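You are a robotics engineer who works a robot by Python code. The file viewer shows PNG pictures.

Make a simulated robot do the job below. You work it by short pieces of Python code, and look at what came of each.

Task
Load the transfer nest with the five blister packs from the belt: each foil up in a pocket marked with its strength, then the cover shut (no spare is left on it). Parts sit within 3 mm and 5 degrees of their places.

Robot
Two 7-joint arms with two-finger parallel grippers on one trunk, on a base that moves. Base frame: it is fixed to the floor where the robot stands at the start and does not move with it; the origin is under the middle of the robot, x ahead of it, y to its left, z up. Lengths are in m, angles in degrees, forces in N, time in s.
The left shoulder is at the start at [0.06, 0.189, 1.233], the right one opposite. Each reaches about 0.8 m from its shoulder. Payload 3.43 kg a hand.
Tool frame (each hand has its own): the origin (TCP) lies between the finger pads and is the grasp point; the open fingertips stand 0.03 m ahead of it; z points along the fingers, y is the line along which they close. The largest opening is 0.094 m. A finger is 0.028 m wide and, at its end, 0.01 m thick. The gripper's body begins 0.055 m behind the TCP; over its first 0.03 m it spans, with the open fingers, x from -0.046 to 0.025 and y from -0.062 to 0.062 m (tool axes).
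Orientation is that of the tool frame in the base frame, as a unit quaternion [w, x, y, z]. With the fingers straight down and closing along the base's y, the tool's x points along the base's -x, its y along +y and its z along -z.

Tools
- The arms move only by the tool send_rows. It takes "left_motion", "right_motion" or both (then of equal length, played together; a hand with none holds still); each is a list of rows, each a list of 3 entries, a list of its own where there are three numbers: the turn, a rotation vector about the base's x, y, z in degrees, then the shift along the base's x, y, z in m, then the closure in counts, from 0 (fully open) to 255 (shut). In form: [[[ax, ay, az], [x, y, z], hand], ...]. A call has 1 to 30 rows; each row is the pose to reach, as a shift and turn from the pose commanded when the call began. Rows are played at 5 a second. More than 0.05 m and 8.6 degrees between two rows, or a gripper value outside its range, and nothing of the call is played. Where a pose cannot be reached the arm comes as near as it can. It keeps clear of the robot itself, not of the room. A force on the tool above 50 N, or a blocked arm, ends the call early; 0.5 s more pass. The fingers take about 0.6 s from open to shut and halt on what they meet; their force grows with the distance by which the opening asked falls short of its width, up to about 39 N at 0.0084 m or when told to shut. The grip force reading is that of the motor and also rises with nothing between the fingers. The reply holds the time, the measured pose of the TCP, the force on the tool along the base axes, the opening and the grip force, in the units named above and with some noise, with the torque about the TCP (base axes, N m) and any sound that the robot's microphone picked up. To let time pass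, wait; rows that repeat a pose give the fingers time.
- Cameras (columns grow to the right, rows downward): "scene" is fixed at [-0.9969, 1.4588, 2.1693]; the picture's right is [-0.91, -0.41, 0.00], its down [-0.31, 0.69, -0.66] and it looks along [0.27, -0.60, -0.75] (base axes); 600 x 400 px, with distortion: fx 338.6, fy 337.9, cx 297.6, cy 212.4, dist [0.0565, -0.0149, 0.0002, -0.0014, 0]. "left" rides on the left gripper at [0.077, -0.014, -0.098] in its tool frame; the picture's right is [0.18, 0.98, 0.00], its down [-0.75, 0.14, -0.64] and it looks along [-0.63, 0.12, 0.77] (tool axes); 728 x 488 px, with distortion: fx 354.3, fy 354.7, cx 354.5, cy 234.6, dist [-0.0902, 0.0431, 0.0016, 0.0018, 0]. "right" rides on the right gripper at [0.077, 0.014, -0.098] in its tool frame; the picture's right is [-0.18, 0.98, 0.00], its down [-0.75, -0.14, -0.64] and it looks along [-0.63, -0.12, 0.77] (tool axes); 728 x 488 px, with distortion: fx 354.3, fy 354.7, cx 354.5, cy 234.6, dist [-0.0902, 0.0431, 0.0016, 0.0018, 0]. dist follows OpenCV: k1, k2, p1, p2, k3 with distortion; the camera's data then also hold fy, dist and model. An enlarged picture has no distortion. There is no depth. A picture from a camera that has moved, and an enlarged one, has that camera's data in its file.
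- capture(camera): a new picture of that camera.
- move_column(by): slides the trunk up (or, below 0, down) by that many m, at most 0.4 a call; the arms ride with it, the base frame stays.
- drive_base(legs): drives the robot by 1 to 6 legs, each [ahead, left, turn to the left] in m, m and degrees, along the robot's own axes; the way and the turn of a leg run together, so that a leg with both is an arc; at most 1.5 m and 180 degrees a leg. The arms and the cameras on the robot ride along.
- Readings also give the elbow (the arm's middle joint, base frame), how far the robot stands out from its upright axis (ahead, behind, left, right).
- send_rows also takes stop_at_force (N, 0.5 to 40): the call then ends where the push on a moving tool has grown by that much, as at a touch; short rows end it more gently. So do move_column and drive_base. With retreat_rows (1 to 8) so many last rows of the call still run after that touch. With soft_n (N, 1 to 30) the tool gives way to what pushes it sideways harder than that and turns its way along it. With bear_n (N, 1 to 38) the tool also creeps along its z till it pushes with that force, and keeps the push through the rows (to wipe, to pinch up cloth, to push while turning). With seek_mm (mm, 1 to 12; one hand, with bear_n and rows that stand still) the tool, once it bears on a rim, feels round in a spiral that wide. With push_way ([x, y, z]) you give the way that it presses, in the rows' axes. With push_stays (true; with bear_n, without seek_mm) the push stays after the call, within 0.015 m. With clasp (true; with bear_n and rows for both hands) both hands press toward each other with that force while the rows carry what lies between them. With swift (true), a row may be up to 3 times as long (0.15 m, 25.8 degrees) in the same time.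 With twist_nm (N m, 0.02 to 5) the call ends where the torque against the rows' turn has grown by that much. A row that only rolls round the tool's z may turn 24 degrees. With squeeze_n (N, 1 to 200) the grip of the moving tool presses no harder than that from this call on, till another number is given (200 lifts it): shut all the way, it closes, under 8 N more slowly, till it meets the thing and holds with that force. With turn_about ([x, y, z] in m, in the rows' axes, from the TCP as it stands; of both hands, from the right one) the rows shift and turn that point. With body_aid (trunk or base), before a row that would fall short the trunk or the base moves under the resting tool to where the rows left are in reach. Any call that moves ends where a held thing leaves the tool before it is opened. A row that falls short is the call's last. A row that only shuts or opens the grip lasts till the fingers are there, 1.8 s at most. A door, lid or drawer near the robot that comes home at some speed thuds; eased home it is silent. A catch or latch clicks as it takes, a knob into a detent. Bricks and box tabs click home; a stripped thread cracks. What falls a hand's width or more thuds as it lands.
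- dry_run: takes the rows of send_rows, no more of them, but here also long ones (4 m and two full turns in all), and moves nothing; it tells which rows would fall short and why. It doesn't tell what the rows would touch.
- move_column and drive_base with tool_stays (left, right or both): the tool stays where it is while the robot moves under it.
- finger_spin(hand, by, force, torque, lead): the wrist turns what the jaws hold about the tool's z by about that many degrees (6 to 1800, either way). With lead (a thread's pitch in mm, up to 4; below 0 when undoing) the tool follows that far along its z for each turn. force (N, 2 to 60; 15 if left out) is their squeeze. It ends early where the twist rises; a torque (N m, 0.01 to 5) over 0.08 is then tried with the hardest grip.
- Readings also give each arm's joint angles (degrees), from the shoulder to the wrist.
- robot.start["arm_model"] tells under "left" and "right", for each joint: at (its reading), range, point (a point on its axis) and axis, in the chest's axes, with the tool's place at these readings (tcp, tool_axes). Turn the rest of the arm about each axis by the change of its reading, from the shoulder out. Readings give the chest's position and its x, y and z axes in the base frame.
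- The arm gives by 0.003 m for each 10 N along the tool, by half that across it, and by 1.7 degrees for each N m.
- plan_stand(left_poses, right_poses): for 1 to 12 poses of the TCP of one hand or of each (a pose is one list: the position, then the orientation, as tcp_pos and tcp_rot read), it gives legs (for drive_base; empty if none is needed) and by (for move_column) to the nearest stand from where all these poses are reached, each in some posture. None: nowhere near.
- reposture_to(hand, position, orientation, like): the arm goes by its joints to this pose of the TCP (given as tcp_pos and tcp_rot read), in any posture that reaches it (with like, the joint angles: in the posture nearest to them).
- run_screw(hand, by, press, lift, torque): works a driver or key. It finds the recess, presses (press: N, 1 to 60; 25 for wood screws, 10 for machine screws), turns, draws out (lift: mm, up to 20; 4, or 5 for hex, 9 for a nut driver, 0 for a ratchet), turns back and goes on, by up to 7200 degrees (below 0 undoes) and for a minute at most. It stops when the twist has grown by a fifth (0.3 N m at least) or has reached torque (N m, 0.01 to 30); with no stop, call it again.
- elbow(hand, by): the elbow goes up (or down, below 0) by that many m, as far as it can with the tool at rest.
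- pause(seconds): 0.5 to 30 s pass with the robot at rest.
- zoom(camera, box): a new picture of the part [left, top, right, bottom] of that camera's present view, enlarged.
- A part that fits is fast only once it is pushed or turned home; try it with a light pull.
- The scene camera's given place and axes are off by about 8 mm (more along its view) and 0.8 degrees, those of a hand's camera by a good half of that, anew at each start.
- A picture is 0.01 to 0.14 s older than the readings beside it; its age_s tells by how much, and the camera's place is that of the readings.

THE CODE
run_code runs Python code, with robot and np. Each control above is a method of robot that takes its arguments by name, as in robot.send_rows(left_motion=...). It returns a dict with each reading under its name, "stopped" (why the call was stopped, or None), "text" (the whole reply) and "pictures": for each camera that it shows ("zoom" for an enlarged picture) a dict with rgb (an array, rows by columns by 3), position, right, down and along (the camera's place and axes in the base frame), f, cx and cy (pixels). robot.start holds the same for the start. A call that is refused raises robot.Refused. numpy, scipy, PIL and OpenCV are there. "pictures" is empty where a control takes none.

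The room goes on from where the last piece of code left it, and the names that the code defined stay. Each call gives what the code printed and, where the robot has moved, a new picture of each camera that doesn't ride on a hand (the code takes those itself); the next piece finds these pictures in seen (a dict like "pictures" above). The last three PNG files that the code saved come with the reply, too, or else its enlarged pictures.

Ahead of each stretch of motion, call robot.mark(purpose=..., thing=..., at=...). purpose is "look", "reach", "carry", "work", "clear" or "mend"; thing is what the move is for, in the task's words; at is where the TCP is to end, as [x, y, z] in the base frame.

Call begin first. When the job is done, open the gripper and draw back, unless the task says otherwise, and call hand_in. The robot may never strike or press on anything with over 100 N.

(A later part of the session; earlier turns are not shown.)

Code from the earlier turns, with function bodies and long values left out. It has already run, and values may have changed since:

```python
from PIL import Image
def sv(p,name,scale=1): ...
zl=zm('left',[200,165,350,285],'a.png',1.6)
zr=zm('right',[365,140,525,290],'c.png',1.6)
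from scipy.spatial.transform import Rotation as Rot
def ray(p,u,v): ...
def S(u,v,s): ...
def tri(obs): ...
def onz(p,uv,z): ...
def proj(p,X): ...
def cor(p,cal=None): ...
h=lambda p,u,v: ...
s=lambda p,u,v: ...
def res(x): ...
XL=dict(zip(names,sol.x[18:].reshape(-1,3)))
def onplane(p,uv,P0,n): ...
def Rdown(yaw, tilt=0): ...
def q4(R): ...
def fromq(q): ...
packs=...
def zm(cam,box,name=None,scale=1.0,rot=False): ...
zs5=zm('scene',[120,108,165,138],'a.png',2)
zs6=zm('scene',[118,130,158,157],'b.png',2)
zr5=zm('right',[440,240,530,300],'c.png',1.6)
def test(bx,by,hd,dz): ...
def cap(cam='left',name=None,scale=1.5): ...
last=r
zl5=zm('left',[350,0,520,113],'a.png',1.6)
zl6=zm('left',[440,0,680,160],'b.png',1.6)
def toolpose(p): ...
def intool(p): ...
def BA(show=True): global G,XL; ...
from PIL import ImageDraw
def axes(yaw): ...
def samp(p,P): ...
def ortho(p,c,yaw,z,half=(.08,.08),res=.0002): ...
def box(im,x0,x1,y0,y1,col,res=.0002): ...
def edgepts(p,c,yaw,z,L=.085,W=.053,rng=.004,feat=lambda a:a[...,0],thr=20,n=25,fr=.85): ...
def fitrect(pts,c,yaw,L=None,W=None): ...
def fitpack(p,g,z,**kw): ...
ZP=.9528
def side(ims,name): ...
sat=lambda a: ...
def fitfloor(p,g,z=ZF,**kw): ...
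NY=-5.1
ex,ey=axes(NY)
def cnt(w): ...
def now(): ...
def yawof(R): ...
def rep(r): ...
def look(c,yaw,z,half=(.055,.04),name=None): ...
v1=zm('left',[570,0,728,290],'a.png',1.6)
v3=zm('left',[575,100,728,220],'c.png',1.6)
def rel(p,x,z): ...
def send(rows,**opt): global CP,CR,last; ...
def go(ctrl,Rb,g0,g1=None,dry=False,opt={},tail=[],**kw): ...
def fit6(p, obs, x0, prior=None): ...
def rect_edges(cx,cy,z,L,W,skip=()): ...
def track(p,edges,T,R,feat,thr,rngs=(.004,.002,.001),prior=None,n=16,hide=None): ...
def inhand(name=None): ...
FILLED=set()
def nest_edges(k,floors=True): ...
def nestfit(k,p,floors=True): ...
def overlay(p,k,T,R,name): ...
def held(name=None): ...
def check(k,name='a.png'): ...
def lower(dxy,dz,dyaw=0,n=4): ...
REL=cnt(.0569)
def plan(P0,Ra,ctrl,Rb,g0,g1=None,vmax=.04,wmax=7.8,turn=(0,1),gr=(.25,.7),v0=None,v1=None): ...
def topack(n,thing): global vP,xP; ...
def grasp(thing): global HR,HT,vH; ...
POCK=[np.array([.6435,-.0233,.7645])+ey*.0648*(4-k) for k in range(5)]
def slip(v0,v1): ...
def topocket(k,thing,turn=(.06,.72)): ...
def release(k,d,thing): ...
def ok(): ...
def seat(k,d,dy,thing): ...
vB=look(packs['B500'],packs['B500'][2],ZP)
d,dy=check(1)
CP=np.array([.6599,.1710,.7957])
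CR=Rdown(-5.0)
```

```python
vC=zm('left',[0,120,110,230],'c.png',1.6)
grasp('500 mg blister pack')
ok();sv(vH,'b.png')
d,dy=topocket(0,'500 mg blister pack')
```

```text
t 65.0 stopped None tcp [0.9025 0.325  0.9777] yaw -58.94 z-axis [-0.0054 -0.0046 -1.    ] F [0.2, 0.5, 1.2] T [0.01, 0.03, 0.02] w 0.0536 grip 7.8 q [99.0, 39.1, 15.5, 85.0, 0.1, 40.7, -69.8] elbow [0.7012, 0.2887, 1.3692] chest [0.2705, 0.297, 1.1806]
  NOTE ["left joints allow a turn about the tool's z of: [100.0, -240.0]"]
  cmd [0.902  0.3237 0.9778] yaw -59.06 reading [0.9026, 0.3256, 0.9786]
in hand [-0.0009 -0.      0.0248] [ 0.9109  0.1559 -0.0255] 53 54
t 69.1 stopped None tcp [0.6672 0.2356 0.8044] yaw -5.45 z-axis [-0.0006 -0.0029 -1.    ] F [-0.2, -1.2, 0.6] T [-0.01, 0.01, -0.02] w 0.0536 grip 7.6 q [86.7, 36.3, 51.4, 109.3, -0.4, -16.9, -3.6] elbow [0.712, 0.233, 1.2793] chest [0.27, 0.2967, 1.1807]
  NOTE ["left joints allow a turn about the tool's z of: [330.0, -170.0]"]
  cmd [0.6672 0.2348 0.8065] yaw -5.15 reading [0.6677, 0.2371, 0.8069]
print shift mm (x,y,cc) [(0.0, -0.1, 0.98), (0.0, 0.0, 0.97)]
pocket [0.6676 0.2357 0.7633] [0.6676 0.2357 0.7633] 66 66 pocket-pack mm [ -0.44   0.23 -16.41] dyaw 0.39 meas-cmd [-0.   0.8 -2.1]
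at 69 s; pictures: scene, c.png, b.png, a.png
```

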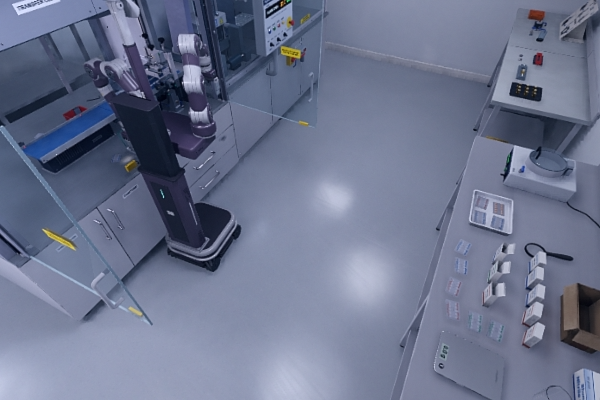

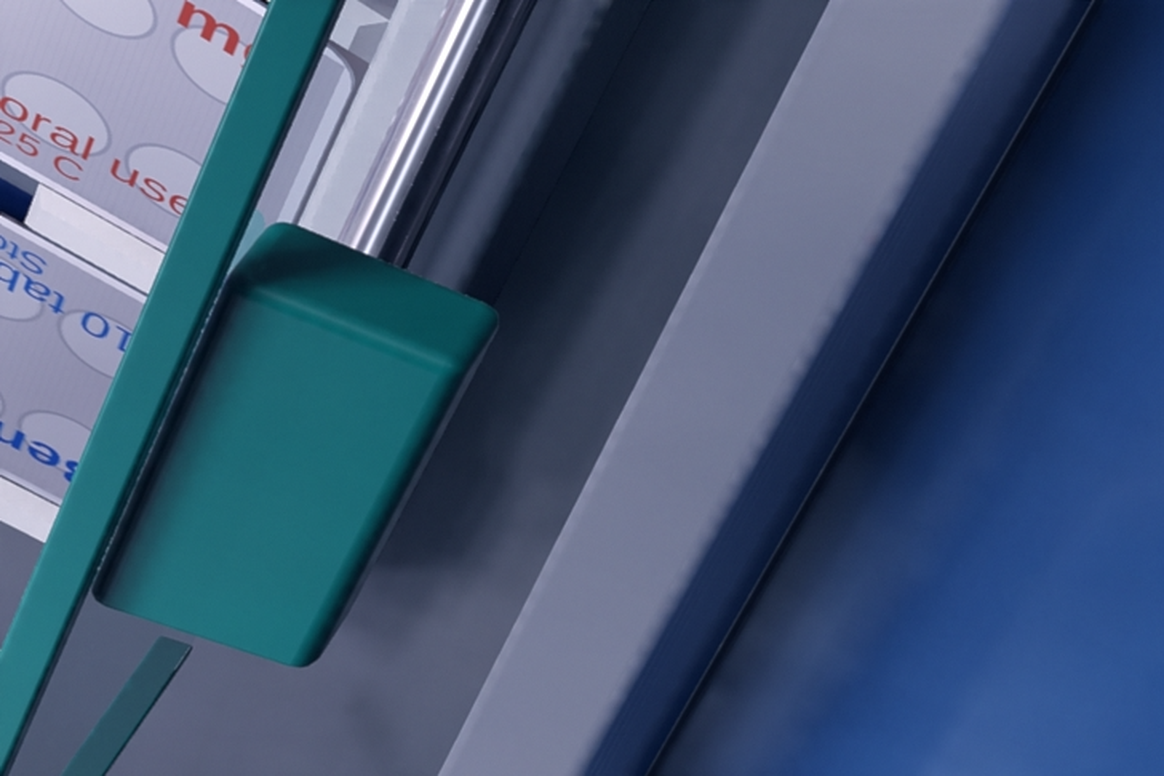

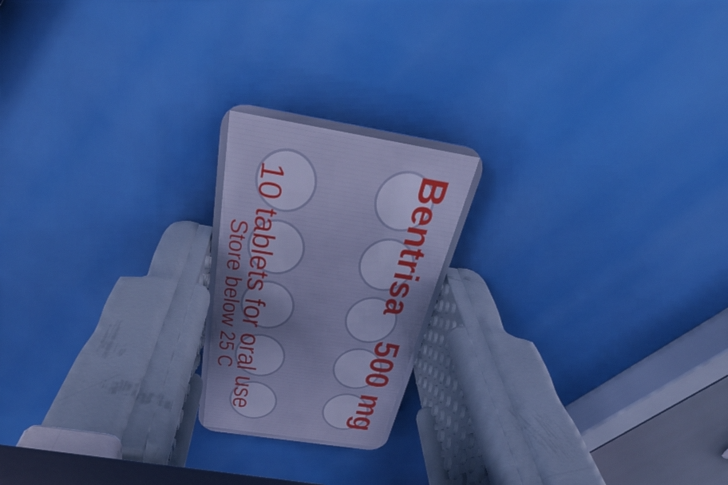

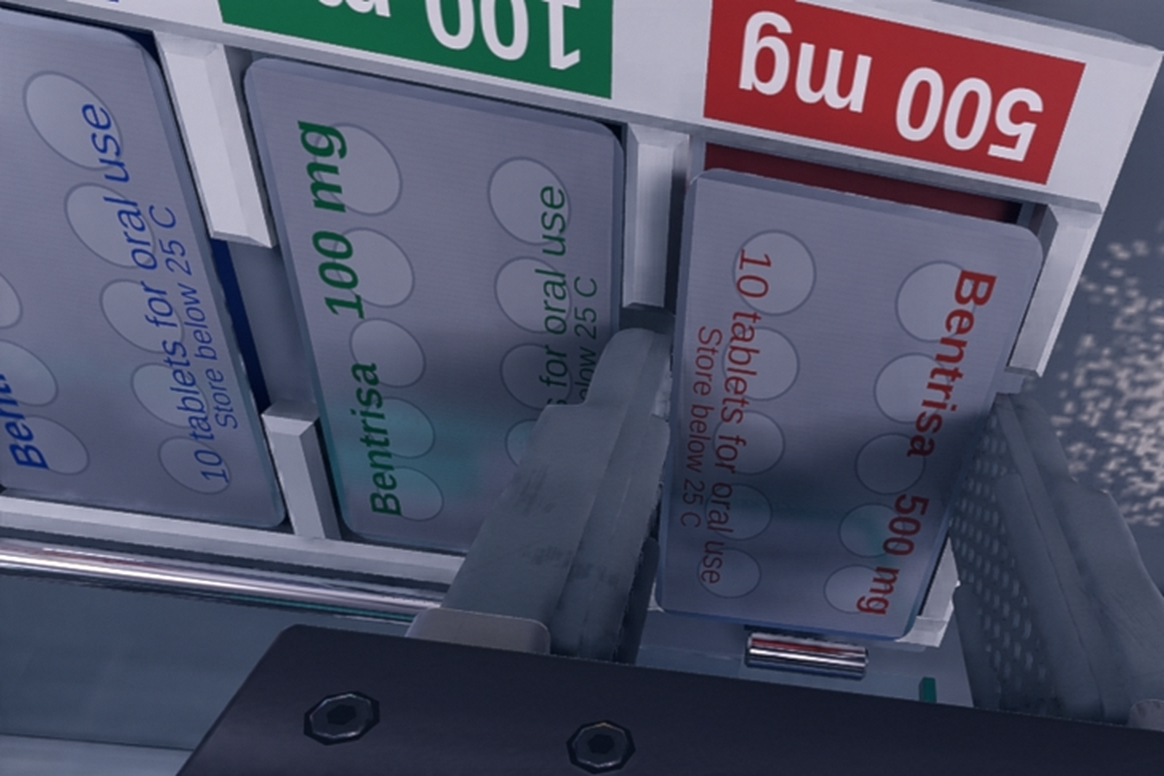

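```python
lower([.0003,.0005],-.0103,.2)
d,dy=check(0);slip(vH,held('b.png'))
assert abs(d@ex)<.0014 and abs(d@ey)<.0013 and d[2]>-.0086
release(0,d+ex*.0003,'500 mg blister pack')
```

```text
t 70.3 stopped None tcp [0.6666 0.2359 0.7962] yaw -4.99 z-axis [-0.0018 -0.0005 -1.    ] F [0.3, 0.0, 0.8] T [0.04, -0.03, -0.01] w 0.0536 grip 8.3 q [86.9, 38.4, 51.8, 107.5, -0.3, -17.6, -3.4] elbow [0.7171, 0.233, 1.2698] chest [0.27, 0.2966, 1.1808]
  NOTE ["left joints allow a turn about the tool's z of: [330.0, -170.0]"]
  cmd [0.6675 0.2353 0.7962] yaw -4.95 reading [0.668, 0.2373, 0.7972]
pocket [0.6668 0.2352 0.7649] [0.6668 0.2352 0.7649] 57 67 pocket-pack mm [-0.54 -0.62 -6.48] dyaw -0.12 meas-cmd [-1.   0.6 -0. ]
print shift mm (x,y,cc) [(0.0, 0.0, 0.98), (0.0, 0.0, 0.96)]
t 71.0 stopped None tcp [0.6665 0.2355 0.796 ] yaw -4.97 z-axis [-0.0012 -0.0001 -1.    ] F [0.2, 1.1, 0.8] T [0.01, -0.02, 0.04] w 0.0565 grip 0.1 q [86.7, 38.3, 51.8, 107.5, -0.3, -17.5, -3.3] elbow [0.7127, 0.2362, 1.2705] chest [0.27, 0.2967, 1.1807]
  NOTE ["left joints allow a turn about the tool's z of: [330.0, -170.0]"]
  cmd [0.6673 0.235  0.7962] yaw -4.95 reading [0.6678, 0.2369, 0.7974]
pocket [0.667  0.2354 0.7646] [0.667  0.2354 0.7646] 68 68 pocket-pack mm [-0.4  -0.11 -6.66] dyaw -0.11 meas-cmd [-0.8  0.6 -0.2]
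print shift mm (x,y,cc) [(-0.2, 0.1, 0.91), (-0.3, 0.1, 0.83)]
at 71 s; pictures: scene, a.png, b.png
```

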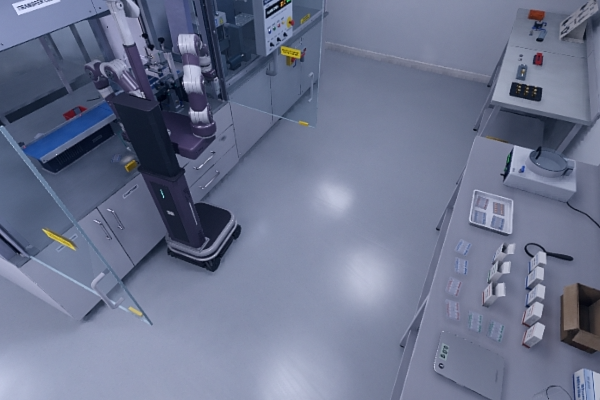

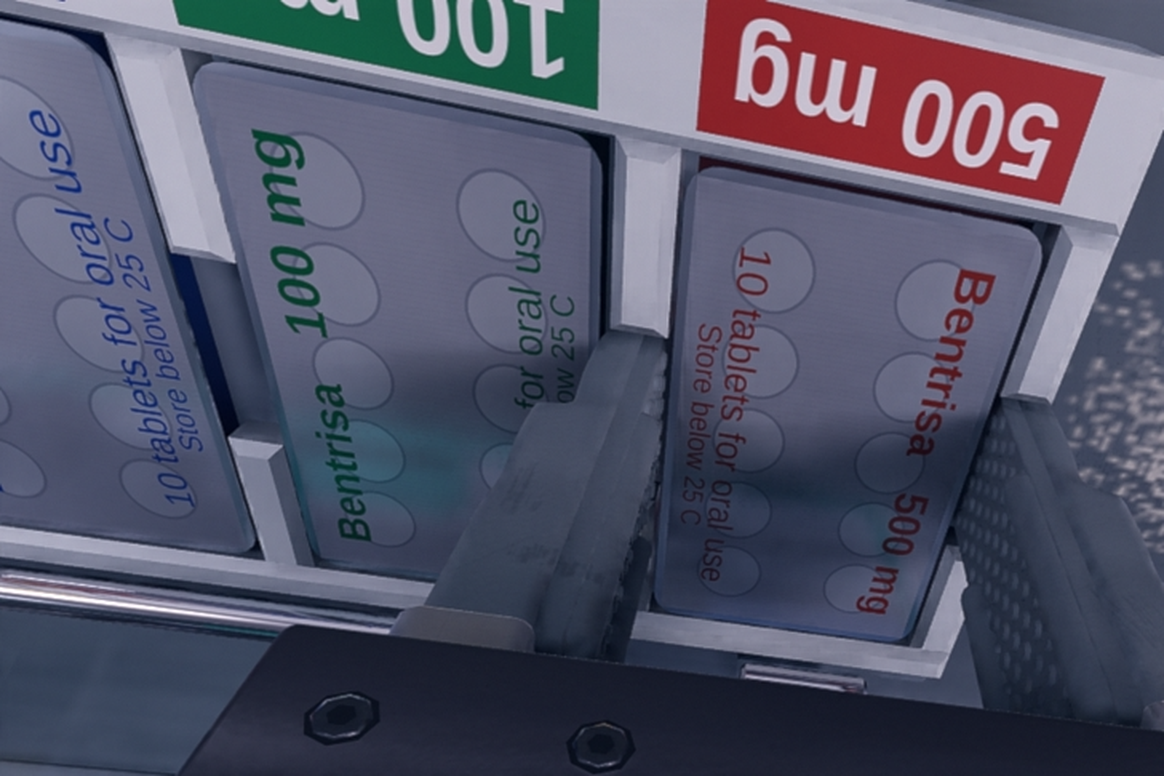

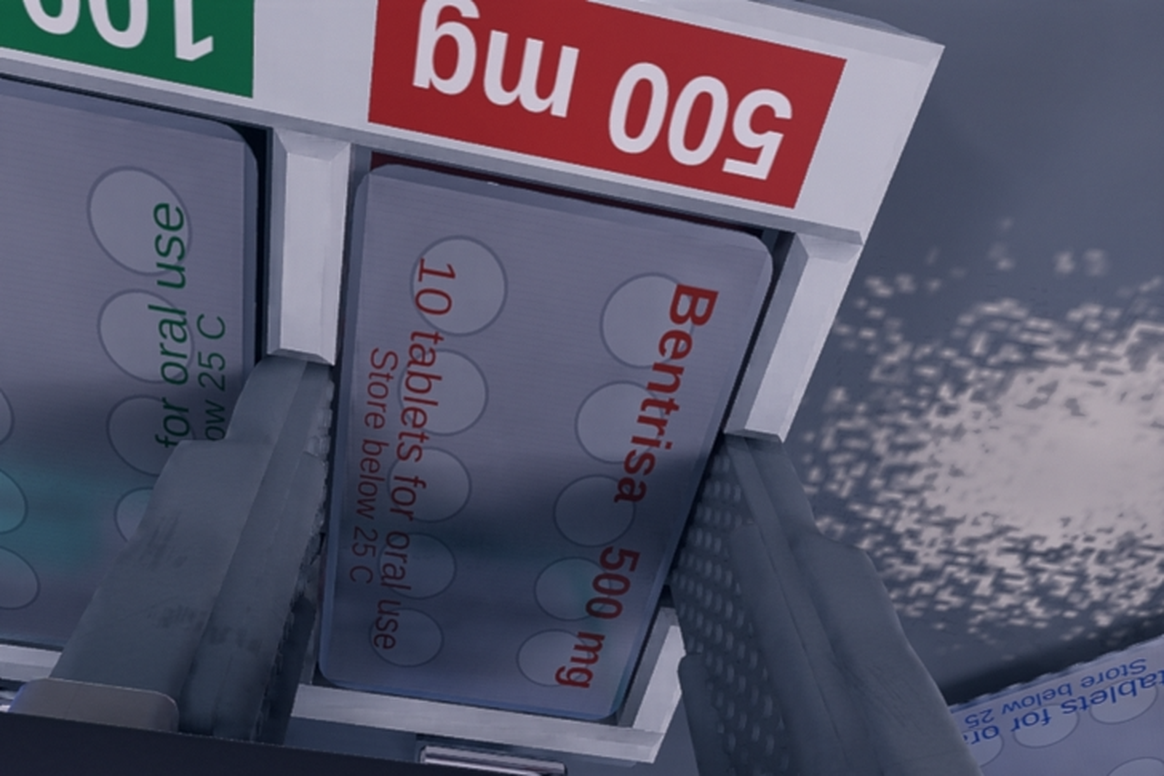

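```python
N0=POCK[2].copy()
def nl(X): d=X-N0;return np.round([d@ex*1e3,d@ey*1e3,d[2]*1e3],1)
def sh(p,d): q=cor(p);q['position']=q['position']+np.array(d);return q
old=[.0012,.0009,-.0013]
c3,c1,cC=sh(v3,[-.002,0,0]),sh(v1,[-.002,0,0]),sh(vC,[-.002,0,0])
H=lambda p,u,v:(p,S(u,v,1.6))
for n,o in {'outer-edge -y':[H(c3,277,250),H(cC,308,669)],'outer-edge +y':[H(c3,347,602),H(cC,450,365)],'inner-edge -y':[H(c3,465,180),H(cC,92,598)],'inner-edge +y':[H(c3,532,555),H(cC,232,285)],
 'inner-hinge -y':[H(c3,437,132),H(sh(zr5,old),378,308),s(sh(zs5,old),581,313)],'inner-hinge +y':[H(cC,283,221),s(sh(zs5,old),405,425)],'outer-edge -y b':[H(c3,277,250),H(sh(zr5,old),372,443),s(sh(zs5,old),515,267)],
 'rod +y':[H(sh(zl,old),739,588),H(c3,431,675),s(sh(zs6,old),319,463)],'rod -y':[H(sh(zl5,old),757,545),H(sh(zr,old),321,458),s(sh(zs5,old),1085,392)],
 'top -y':[H(sh(zl6,old),300,637),H(sh(zr,old),305,700),s(sh(zs5,old),948,12)],'top +y':[s(sh(zs6,old),20,97),H(c1,958,756)],
 'bot -y':[H(sh(zl5,old),718,630),H(sh(zr,old),283,462),s(sh(zs5,old),1120,355)],'bot +y':[H(sh(zl,old),786,606),H(c3,452,728),s(sh(zs6,old),262,488)]}.items():
    X,e=tri(o);print(n,nl(X),e)
print('outer-hinge -y',nl(onplane(c3,S(240,203,1.6),N0-ey*.032,ey)),'outer-hinge +y',nl(onplane(cC,S(500,310,1.6),N0+ey*.032,ey)))
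print('knob',nl(XL['knob1']),'yellow',nl(XL['y1']),nl(XL['y2']),'rail',nl(np.array([.79,.1,.955])))
```

```text
outer-edge -y [ 97.7 -28.6 103.8] [0.2, 0.2]
outer-edge +y [ 97.6  29.4 103.1] [1.1, 1.1]
inner-edge -y [ 79.8 -28.7 108. ] [0.6, 0.6]
inner-edge +y [ 80.1  29.4 108.5] [0.5, 0.5]
inner-hinge -y [ 77.8 -29.1  98.2] [0.1, 0.4, 0.4]
inner-hinge +y [77.3 29.5 98.7] [0.5, 0.5]
outer-edge -y b [ 97.8 -29.4 104.7] [0.1, 0.2, 0.2]
rod +y [ 54.3 148.9  12.5] [1.3, 1.2, 0.6]
rod -y [  54.7 -149.1   12.4] [0.5, 0.7, 0.3]
top -y [  78.5 -163.9  111.6] [0.4, 0.6, 0.3]
top +y [ 78.6 163.7 111.6] [0.4, 0.4]
bot -y [  53.7 -163.4   15.5] [0.2, 0.3, 0.4]
bot +y [ 54.5 162.9  15. ] [0.7, 0.0, 0.7]
outer-hinge -y [ 97.5 -32.   97.3] outer-hinge +y [95.7 32.  95.6]
knob [ 100.7 -128.7  150.7] yellow [-95.3  50.8  25.2] [-96.8 100.5  25.3] rail [135.    6.2 190.5]
at 71 s; pictures: none, as the robot has not moved
```

```python
print('rail outer edge',nl(onz(cC,S(828,0,1.6),.9555)),nl(onz(cC,S(439,776,1.6),.9555)),nl(onz(c3,S(270,776,1.6),.9555)),nl(onz(c3,S(5,0,1.6),.9555)))
def W(x,y,z): return N0+(ex*x+ey*y+np.array([0,0,z]))/1000
tgt=W(4,112,95)
robot.mark(purpose='clear',thing='500 mg blister pack',at=list(tgt))
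go([CP+[0,0,.025],CP+[0,0,.042],tgt],Rdown(NY),REL,cnt(.078),gr=(.5,1),v0=.004,v1=.012)
vA=cap('left','a.png')
vA1=zm('left',[0,0,380,260],'b.png',1.6);vA2=zm('left',[200,0,520,220],'c.png',1.6)
```

```text
rail outer edge [132.4 174.3 191. ] [135.1  89.3 191. ] [140.1 -47.2 191. ] [ 142.3 -128.3  191. ]
t 72.4 stopped None tcp [0.6677 0.2166 0.8589] yaw -5.07 z-axis [-0.0037  0.0011 -1.    ] F [0.7, 0.2, -0.2] T [0.0, -0.01, 0.01] w 0.0785 grip 0.0 q [81.8, 25.4, 47.5, 118.4, 0.0, -11.3, 1.4] elbow [0.6856, 0.2115, 1.3375] chest [0.2681, 0.2968, 1.1806]
  NOTE ["left joints allow a turn about the tool's z of: [170.0, -170.0]"]
  cmd [0.669  0.217  0.8595] yaw -5.10 reading [0.6681, 0.2176, 0.8605]
at 72 s; pictures: scene, a.png, b.png, c.png
```

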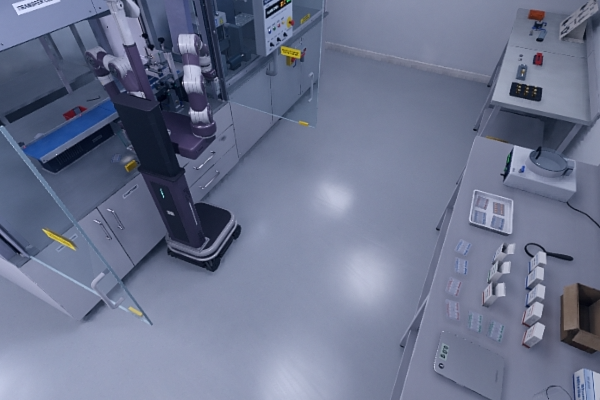

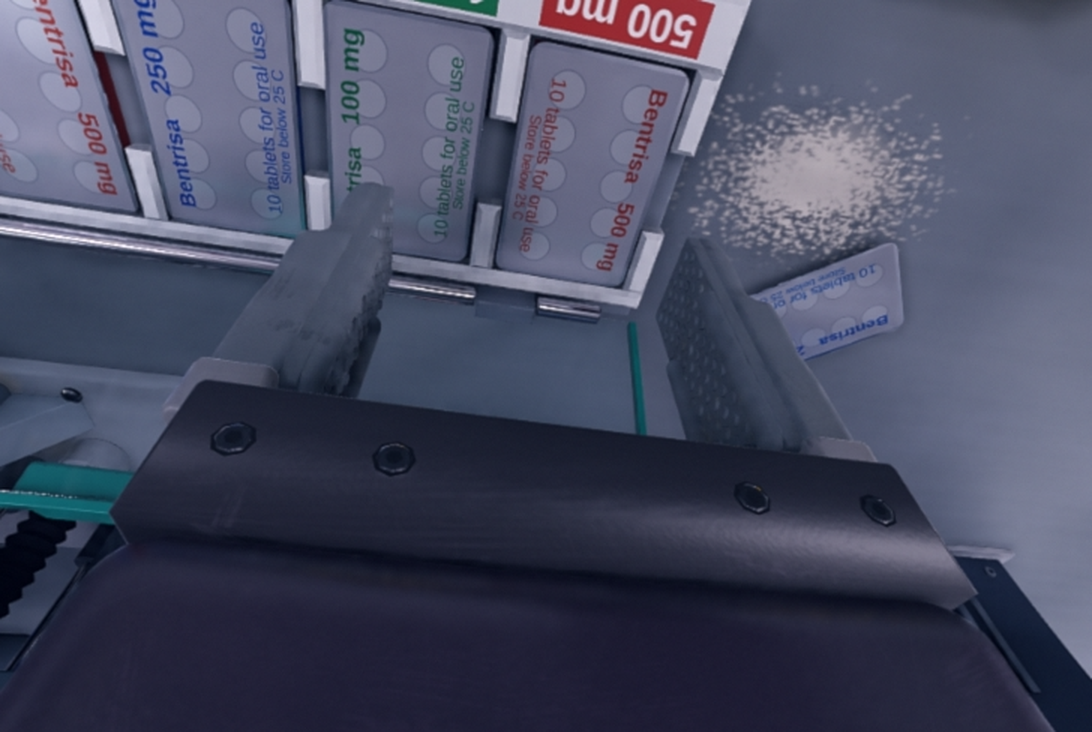

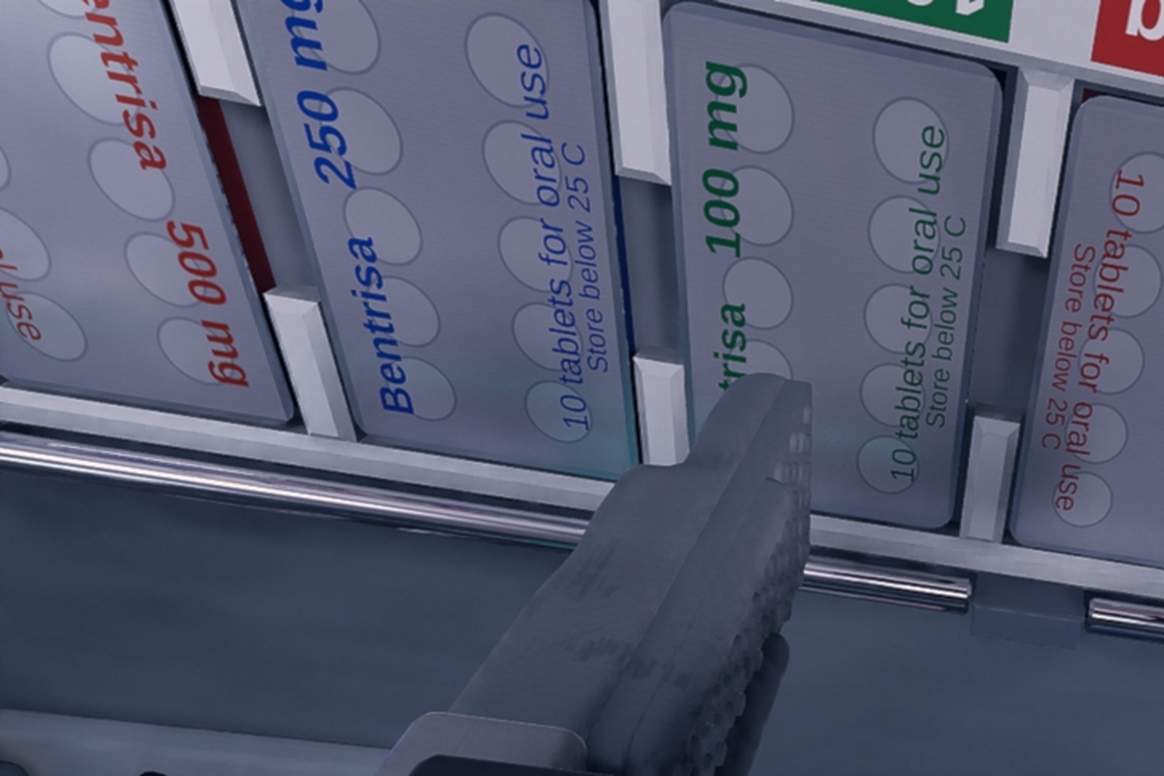

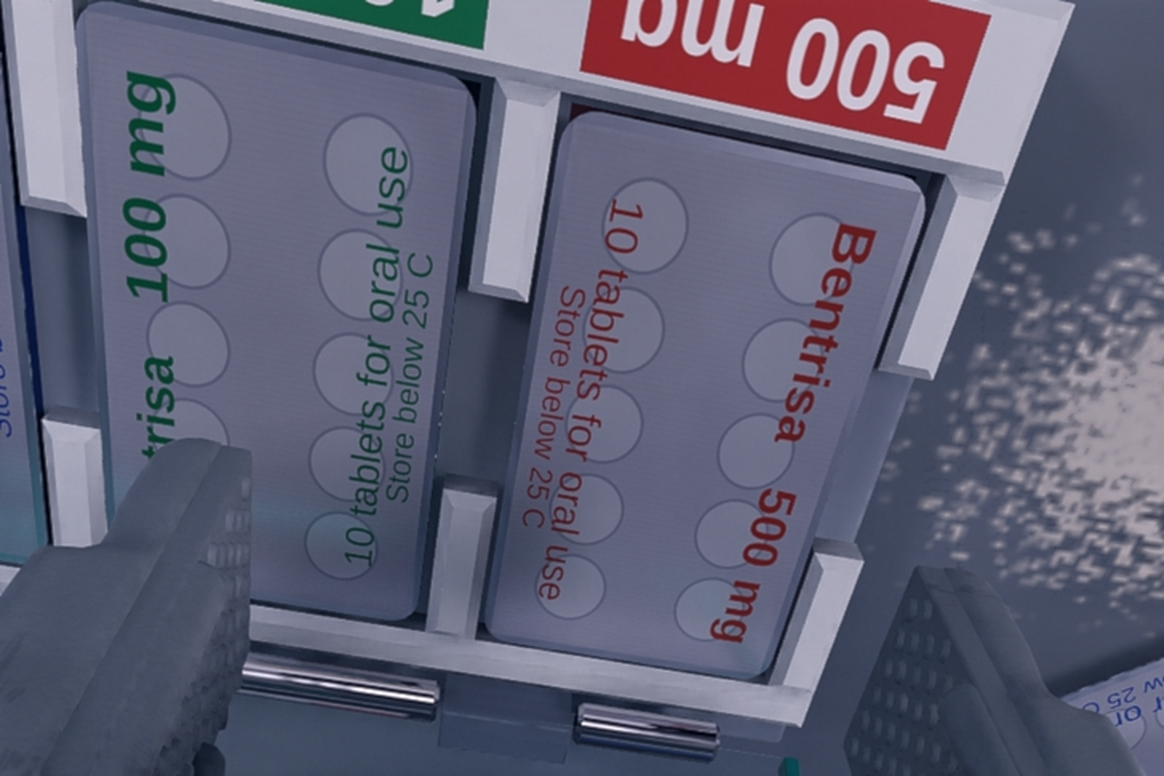

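```python
HX,HZ=54.5,12.0
def coverpose(th,lean,r=94.2,hh=13.8,pv=(8.6,22.)):
    t=np.radians(th);f=np.radians(lean)
    piv=np.array([HX,HZ])+r*np.array([-np.cos(t),np.sin(t)])+hh*np.array([np.sin(t),np.cos(t)])
    zt=np.array([np.sin(f),-np.cos(f)]);xt=np.array([-np.cos(f),-np.sin(f)])
    c=piv-pv[0]*xt-pv[1]*zt
    return W(c[0],0,c[1]),Rdown(NY,lean)
PG,RG=coverpose(104.5,17);PH=PG+RG.apply([-.003,0,-.028]);print(nl(PG),nl(PH))
def clear(P,R):
    tip=[nl(P+R.apply([a,0,.03])) for a in(.014,-.014)];b=nl(P+R.apply([-.046,0,-.055]))
    return 'tips',tip[0][[0,2]],tip[1][[0,2]],'body',b[[0,2]]
print(clear(PG,RG),clear(PH,RG))
ctrl=[W(14,60,168),W(62,2,166),PH]
rows=plan(CP,CR,ctrl,RG,cnt(.078),v0=.012)
for r_ in rows: print(clear(CP+r_[1],Rot.from_rotvec(r_[0],degrees=True)*CR))
def rowto(P,R,g): return [(R*CR.inv()).as_rotvec(degrees=True).tolist(),(P-CP).tolist(),g]
lean=lambda th:np.interp(th,[0,104.5],[6,17])
print(robot.dry_run(left_motion=rows+[rowto(*coverpose(t,lean(t)),90) for t in np.linspace(104.5,0,12)])['text'])
```

```text
[ 93.2  -0.  123.3] [ 87.9  -0.  151. ]
('tips', array([88.6, 90.5]), array([115.4,  98.7]), 'body', array([121.1, 189.3])) ('tips', array([ 83.3, 118.2]), array([110.1, 126.4]), 'body', array([115.8, 217. ]))
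('tips', array([-7.7, 76.8]), array([20.3, 77.2]), 'body', array([ 51. , 162.7]))
('tips', array([-2.4, 96.6]), array([25.6, 98.1]), 'body', array([ 53. , 184.7]))
('tips', array([  9. , 121.3]), array([ 36.8, 124.8]), 'body', array([ 58.1, 213.1]))
('tips', array([ 28.7, 134.8]), array([ 56.2, 140.3]), 'body', array([ 70.8, 230. ]))
('tips', array([ 50.4, 131.7]), array([ 77.5, 138.6]), 'body', array([ 87.5, 228.9]))
('tips', array([ 65.2, 126.9]), array([ 92.2, 134.5]), 'body', array([ 99.9, 225. ]))
('tips', array([ 74.5, 122.8]), array([101.3, 130.7]), 'body', array([107.9, 221.3]))
('tips', array([ 80., 120.]), array([106.8, 128.1]), 'body', array([112.9, 218.7]))
('tips', array([ 83.3, 118.2]), array([110.1, 126.4]), 'body', array([115.8, 217. ]))
every row is in reach
at 72 s; pictures: scene
```

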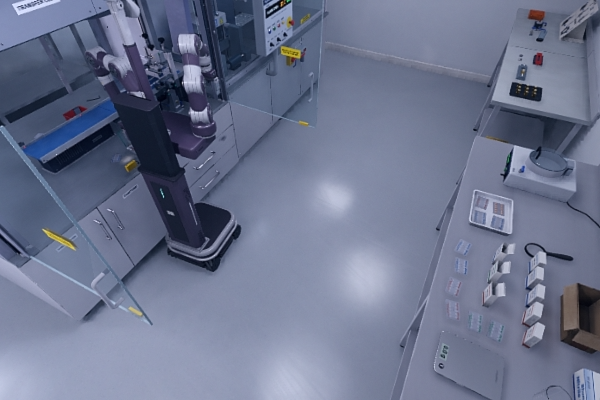

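```python
PH=PG+RG.apply([-.004,0,-.030])
robot.mark(purpose='reach',thing='cover',at=list(PG))
go([W(14,60,168),W(62,2,169),PH],RG,cnt(.078),v0=.012)
vK=cap('left','a.png')
def coverlines(th):
    t=np.radians(th);u=np.array([-np.cos(t),np.sin(t)]);n=np.array([np.sin(t),np.cos(t)])
    def Q(r,hh,y): c=np.array([HX,HZ])+r*u+hh*n;return W(c[0],y,c[1])
    Ls=[]
    for r0,r1,h0,h1,y in((89.3,99.3,.2,20,30),(100,103.5,-3.5,.2,164)):
        cs=[(r0,h0),(r1,h0),(r1,h1),(r0,h1)]
        for i in range(4):
            Ls.append((Q(*cs[i],-min(y,70)),Q(*cs[i],min(y,70))))
            for sg in(-1,1): Ls.append((Q(*cs[i],sg*y),Q(*cs[(i+1)%4],sg*y)))
    return Ls
def showcover(th,name,box=[230,80,500,290]):
    p=zm('left',box);im=Image.fromarray(p['rgb']).resize((p['rgb'].shape[1]*2,p['rgb'].shape[0]*2),Image.LANCZOS);d=ImageDraw.Draw(im)
    for A,B in coverlines(th):
        uv=(proj(cor(p),[A,B])+.5)*2-.5;d.line([tuple(uv[0]),tuple(uv[1])],fill='yellow')
    im.save(name);return p
vK2=showcover(104.5,'b.png')
```

```text
t 74.5 stopped None tcp [0.7426 0.0969 0.9179] yaw -5.10 z-axis [ 0.2873 -0.0256 -0.9575] F [-0.8, -0.2, -0.1] T [-0.02, 0.03, 0.01] w 0.0785 grip 0.1 q [56.8, 24.4, 32.0, 121.1, 30.6, -14.6, -4.4] elbow [0.6447, 0.1297, 1.3835] chest [0.2683, 0.2965, 1.1806]
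  NOTE ["left joints allow a turn about the tool's z of: [170.0, -290.0]"]
  cmd [0.743  0.0979 0.9177] yaw -5.10 reading [0.7428, 0.0986, 0.9186]
at 75 s; pictures: scene, a.png, b.png
```

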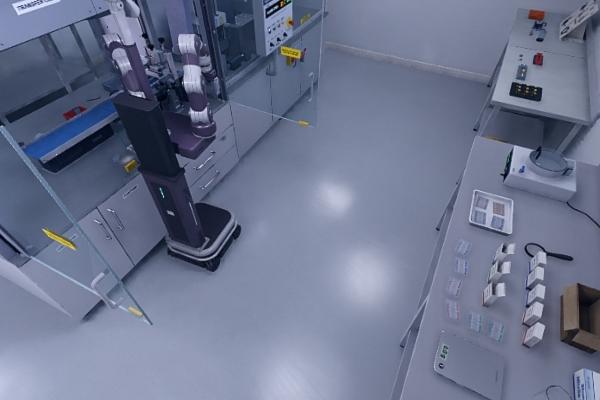

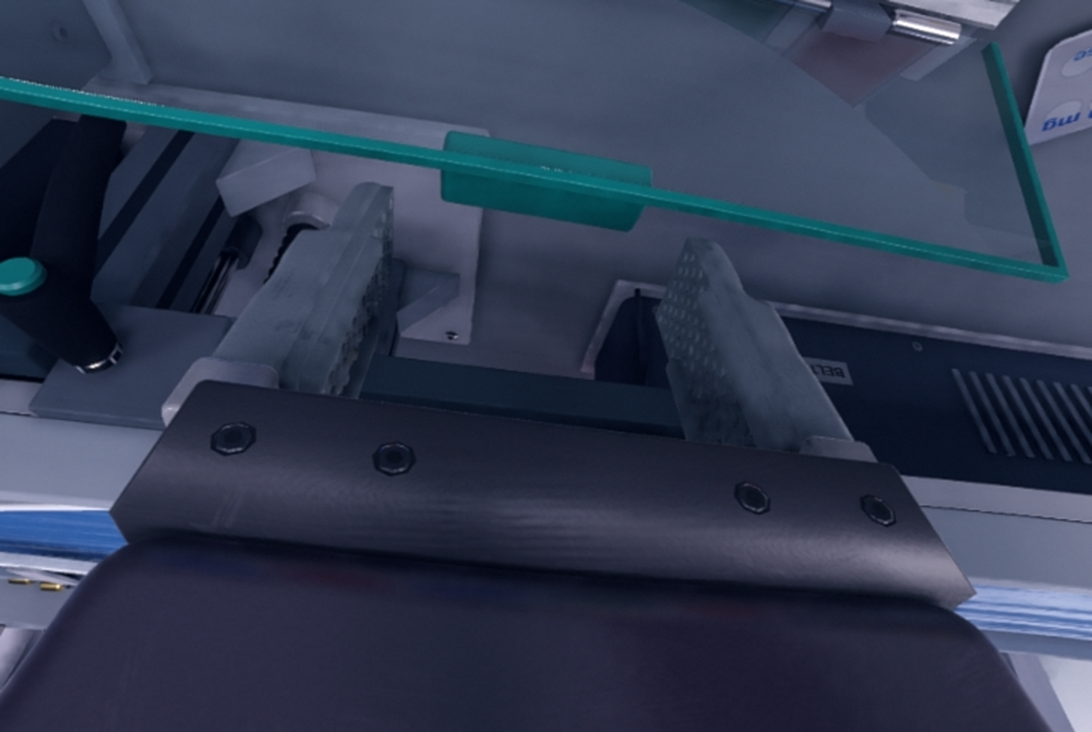

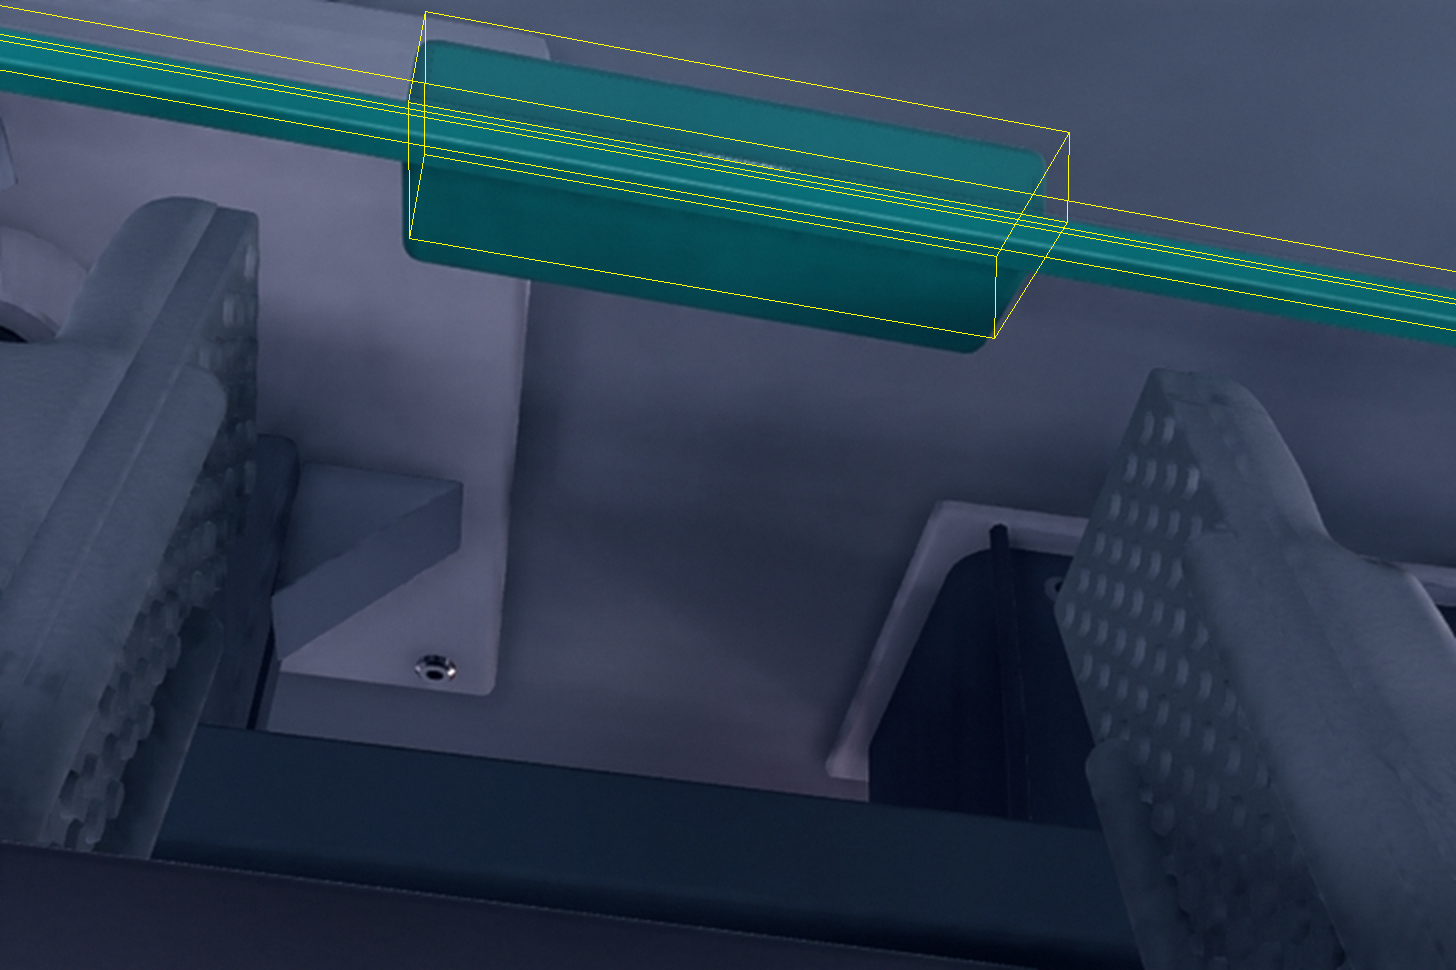

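```python
vK3=zm('left',[560,0,728,205],'a.png',1.6)
print(proj(cor(vK3),[W(54.5,149,12.2),W(78.6,163.7,111.6),W(54.2,163.4,15.3)])*1.6)
c=cor(vK2)
for n,a,b in(('inner-hinge',(426,39),(1047,155)),('outer-edge',(403,257),(980,355))):
    best=min(((abs((onz(c,S(*b,2),z)-onz(c,S(*a,2),z))@ey-.0595),z) for z in np.arange(.85,.88,.0001)))[1]
    print(n,nl(onz(c,S(*a,2),best)),nl(onz(c,S(*b,2),best)))
```

```text
[[ 798.1529   77.8214]
 [1067.2641  689.3638]
 [ 892.9166  105.7645]]
inner-hinge [ 81.  -30.   96.7] [81.  29.5 96.7]
outer-edge [100.6 -30.5 103.9] [100.5  29.  103.9]
at 75 s; pictures: a.png
```

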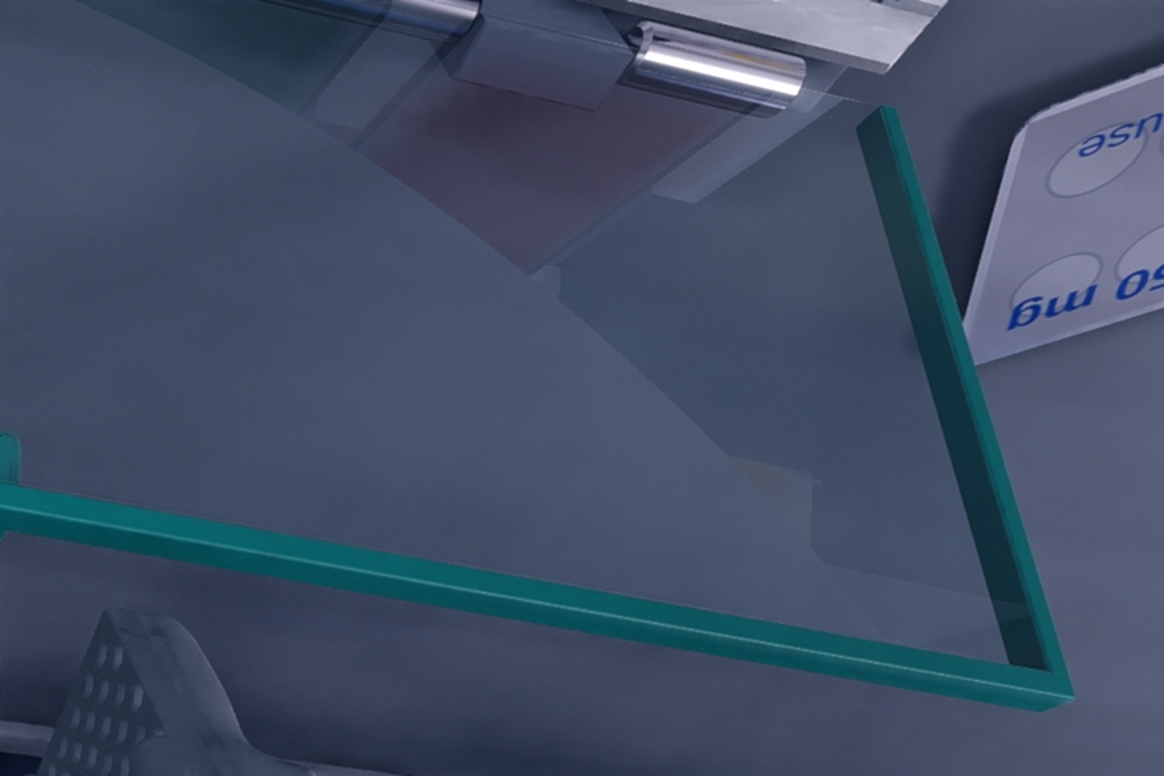

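```python
CPAR=dict(r=94.7,hh=16.3)
PG,RG=coverpose(105,17,**CPAR);print(nl(PG),clear(PG,RG))
robot.mark(purpose='reach',thing='cover',at=list(PG))
go([PG+RG.apply([-.003,0,-.012]),PG],RG,cnt(.078),cnt(.070),gr=(.3,1),v1=.002,opt=dict(stop_at_force=5))
def coverlines(th):
    t=np.radians(th);u=np.array([-np.cos(t),np.sin(t)]);n=np.array([np.sin(t),np.cos(t)])
    def Q(r,hh,y): c=np.array([HX,HZ])+r*u+hh*n;return W(c[0],y,c[1])
    Ls=[]
    for r0,r1,h0,h1,y in((88.7,100.7,3,21.5,30),(100,103.5,-2,3,164)):
        cs=[(r0,h0),(r1,h0),(r1,h1),(r0,h1)]
        for i in range(4):
            Ls.append((Q(*cs[i],-min(y,70)),Q(*cs[i],min(y,70))))
            for sg in(-1,1): Ls.append((Q(*cs[i],sg*y),Q(*cs[(i+1)%4],sg*y)))
    return Ls
vK4=showcover(105,'a.png')
```

```text
[ 96.5  -0.  122.8] ('tips', array([91.9, 90. ]), array([118.7,  98.2]), 'body', array([124.5, 188.9]))
t 76.4 stopped None tcp [0.7497 0.0973 0.8865] yaw -5.24 z-axis [ 0.2909 -0.0239 -0.9565] F [-0.8, -0.3, 0.8] T [0.04, -0.02, 0.08] w 0.0698 grip 0.1 q [57.4, 29.0, 36.0, 115.0, 26.1, -17.1, -0.4] elbow [0.661, 0.1236, 1.3565] chest [0.2683, 0.2966, 1.1806]
  NOTE ["left joints allow a turn about the tool's z of: [180.0, -290.0]"]
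  cmd [0.7512 0.0972 0.8873] yaw -5.10 reading [0.7508, 0.0984, 0.889]
at 76 s; pictures: scene, a.png
```

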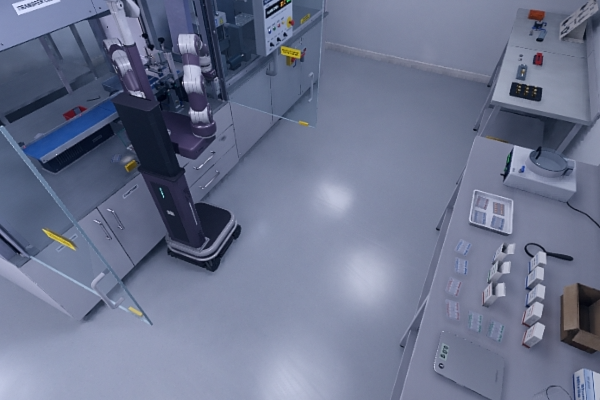

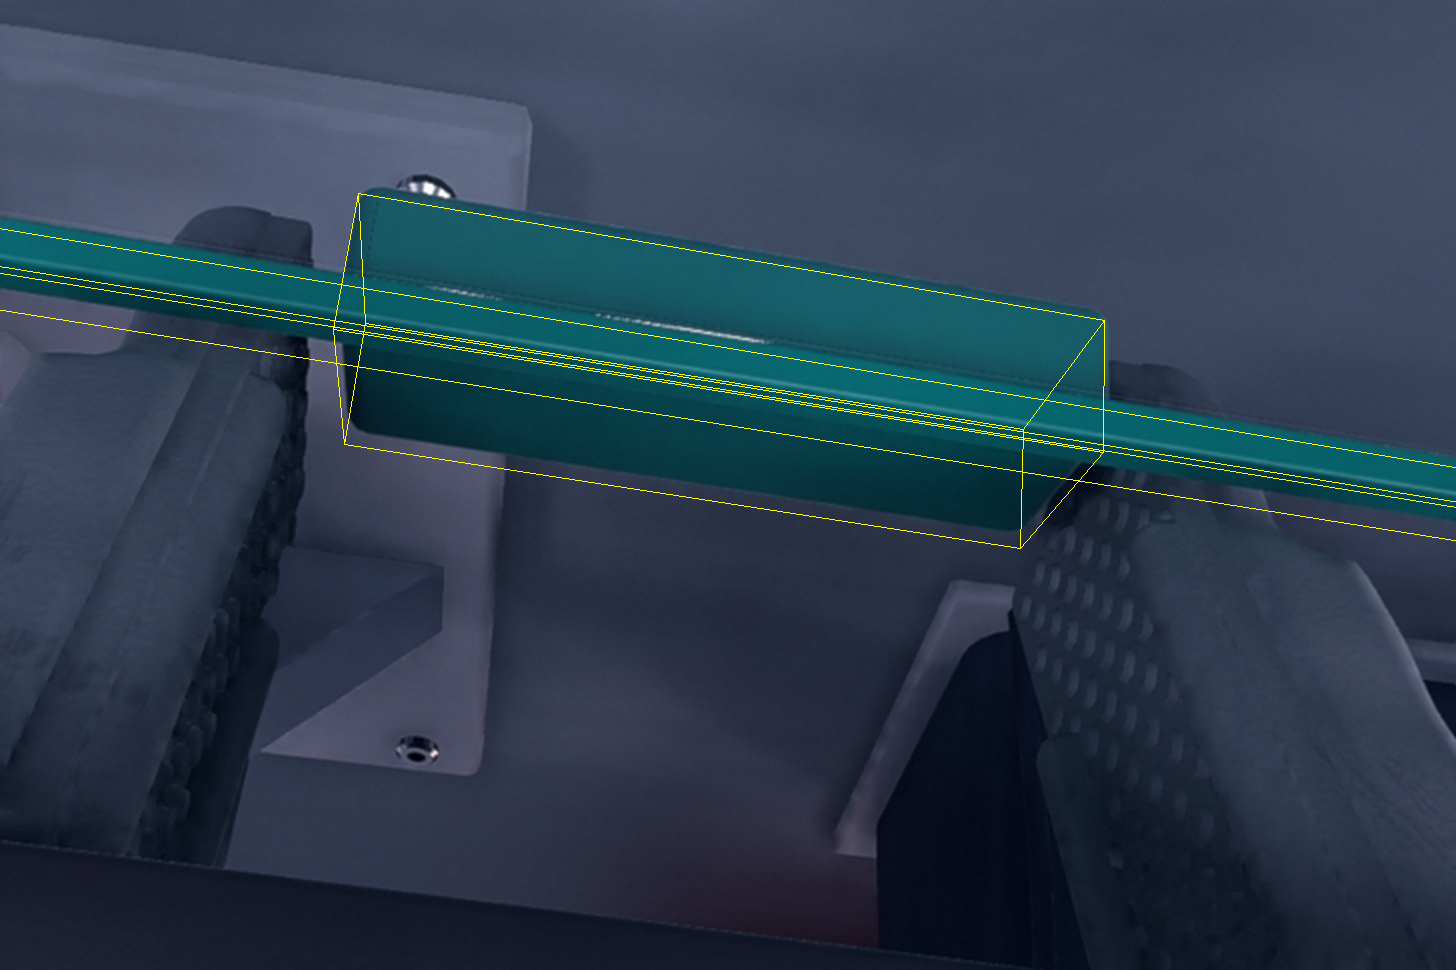

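```python
robot.mark(purpose='reach',thing='cover',at=list(PG))
send([[[0,0,0],[0,0,0],255]],squeeze_n=8)
assert .056<last['left_width']<.062
showcover(105,'b.png')
lean=lambda th:np.interp(th,[0,105],[8,17])
def arc(ths,**opt):
    rows=[rowto(*coverpose(t,lean(t),**CPAR),255) for t in ths]
    t=robot.dry_run(left_motion=rows)['text'];assert 'every row' in t,t
    return send(rows,**opt)
robot.mark(purpose='work',thing='cover',at=list(coverpose(0,8,**CPAR)[0]))
arc([103,99,93,86,79,72,65,58,53,50],stop_at_force=12)
showcover(50,'a.png',[200,20,530,290]);
```

```text
t 77.3 stopped None tcp [0.7507 0.0977 0.8881] yaw -5.23 z-axis [ 0.2912 -0.0272 -0.9563] F [0.6, -0.7, -1.3] T [-0.13, 0.02, -0.1] w 0.0599 grip 9.5 q [57.5, 28.8, 36.4, 114.9, 25.3, -17.1, 0.2] elbow [0.6594, 0.1224, 1.3573] chest [0.2683, 0.2964, 1.1806]
  NOTE ["left joints allow a turn about the tool's z of: [180.0, -290.0]"]
  cmd [0.7512 0.0972 0.8873] yaw -5.10 reading [0.7507, 0.0984, 0.8888]
t 81.4 stopped None tcp [0.665  0.1047 0.8822] yaw -4.90 z-axis [ 0.2183 -0.0185 -0.9757] F [0.7, -2.6, -2.2] T [-0.05, -0.12, 0.06] w 0.0599 grip 9.2 q [48.9, 21.9, 46.1, 121.8, 19.9, -21.4, 15.1] elbow [0.6283, 0.1018, 1.3564] chest [0.2683, 0.2951, 1.1818]
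  NOTE ["left joints allow a turn about the tool's z of: [190.0, -250.0]"]
  cmd [0.6648 0.1049 0.8828] yaw -5.10 reading [0.6645, 0.1059, 0.8832]
at 81 s; pictures: scene, b.png, a.png
```

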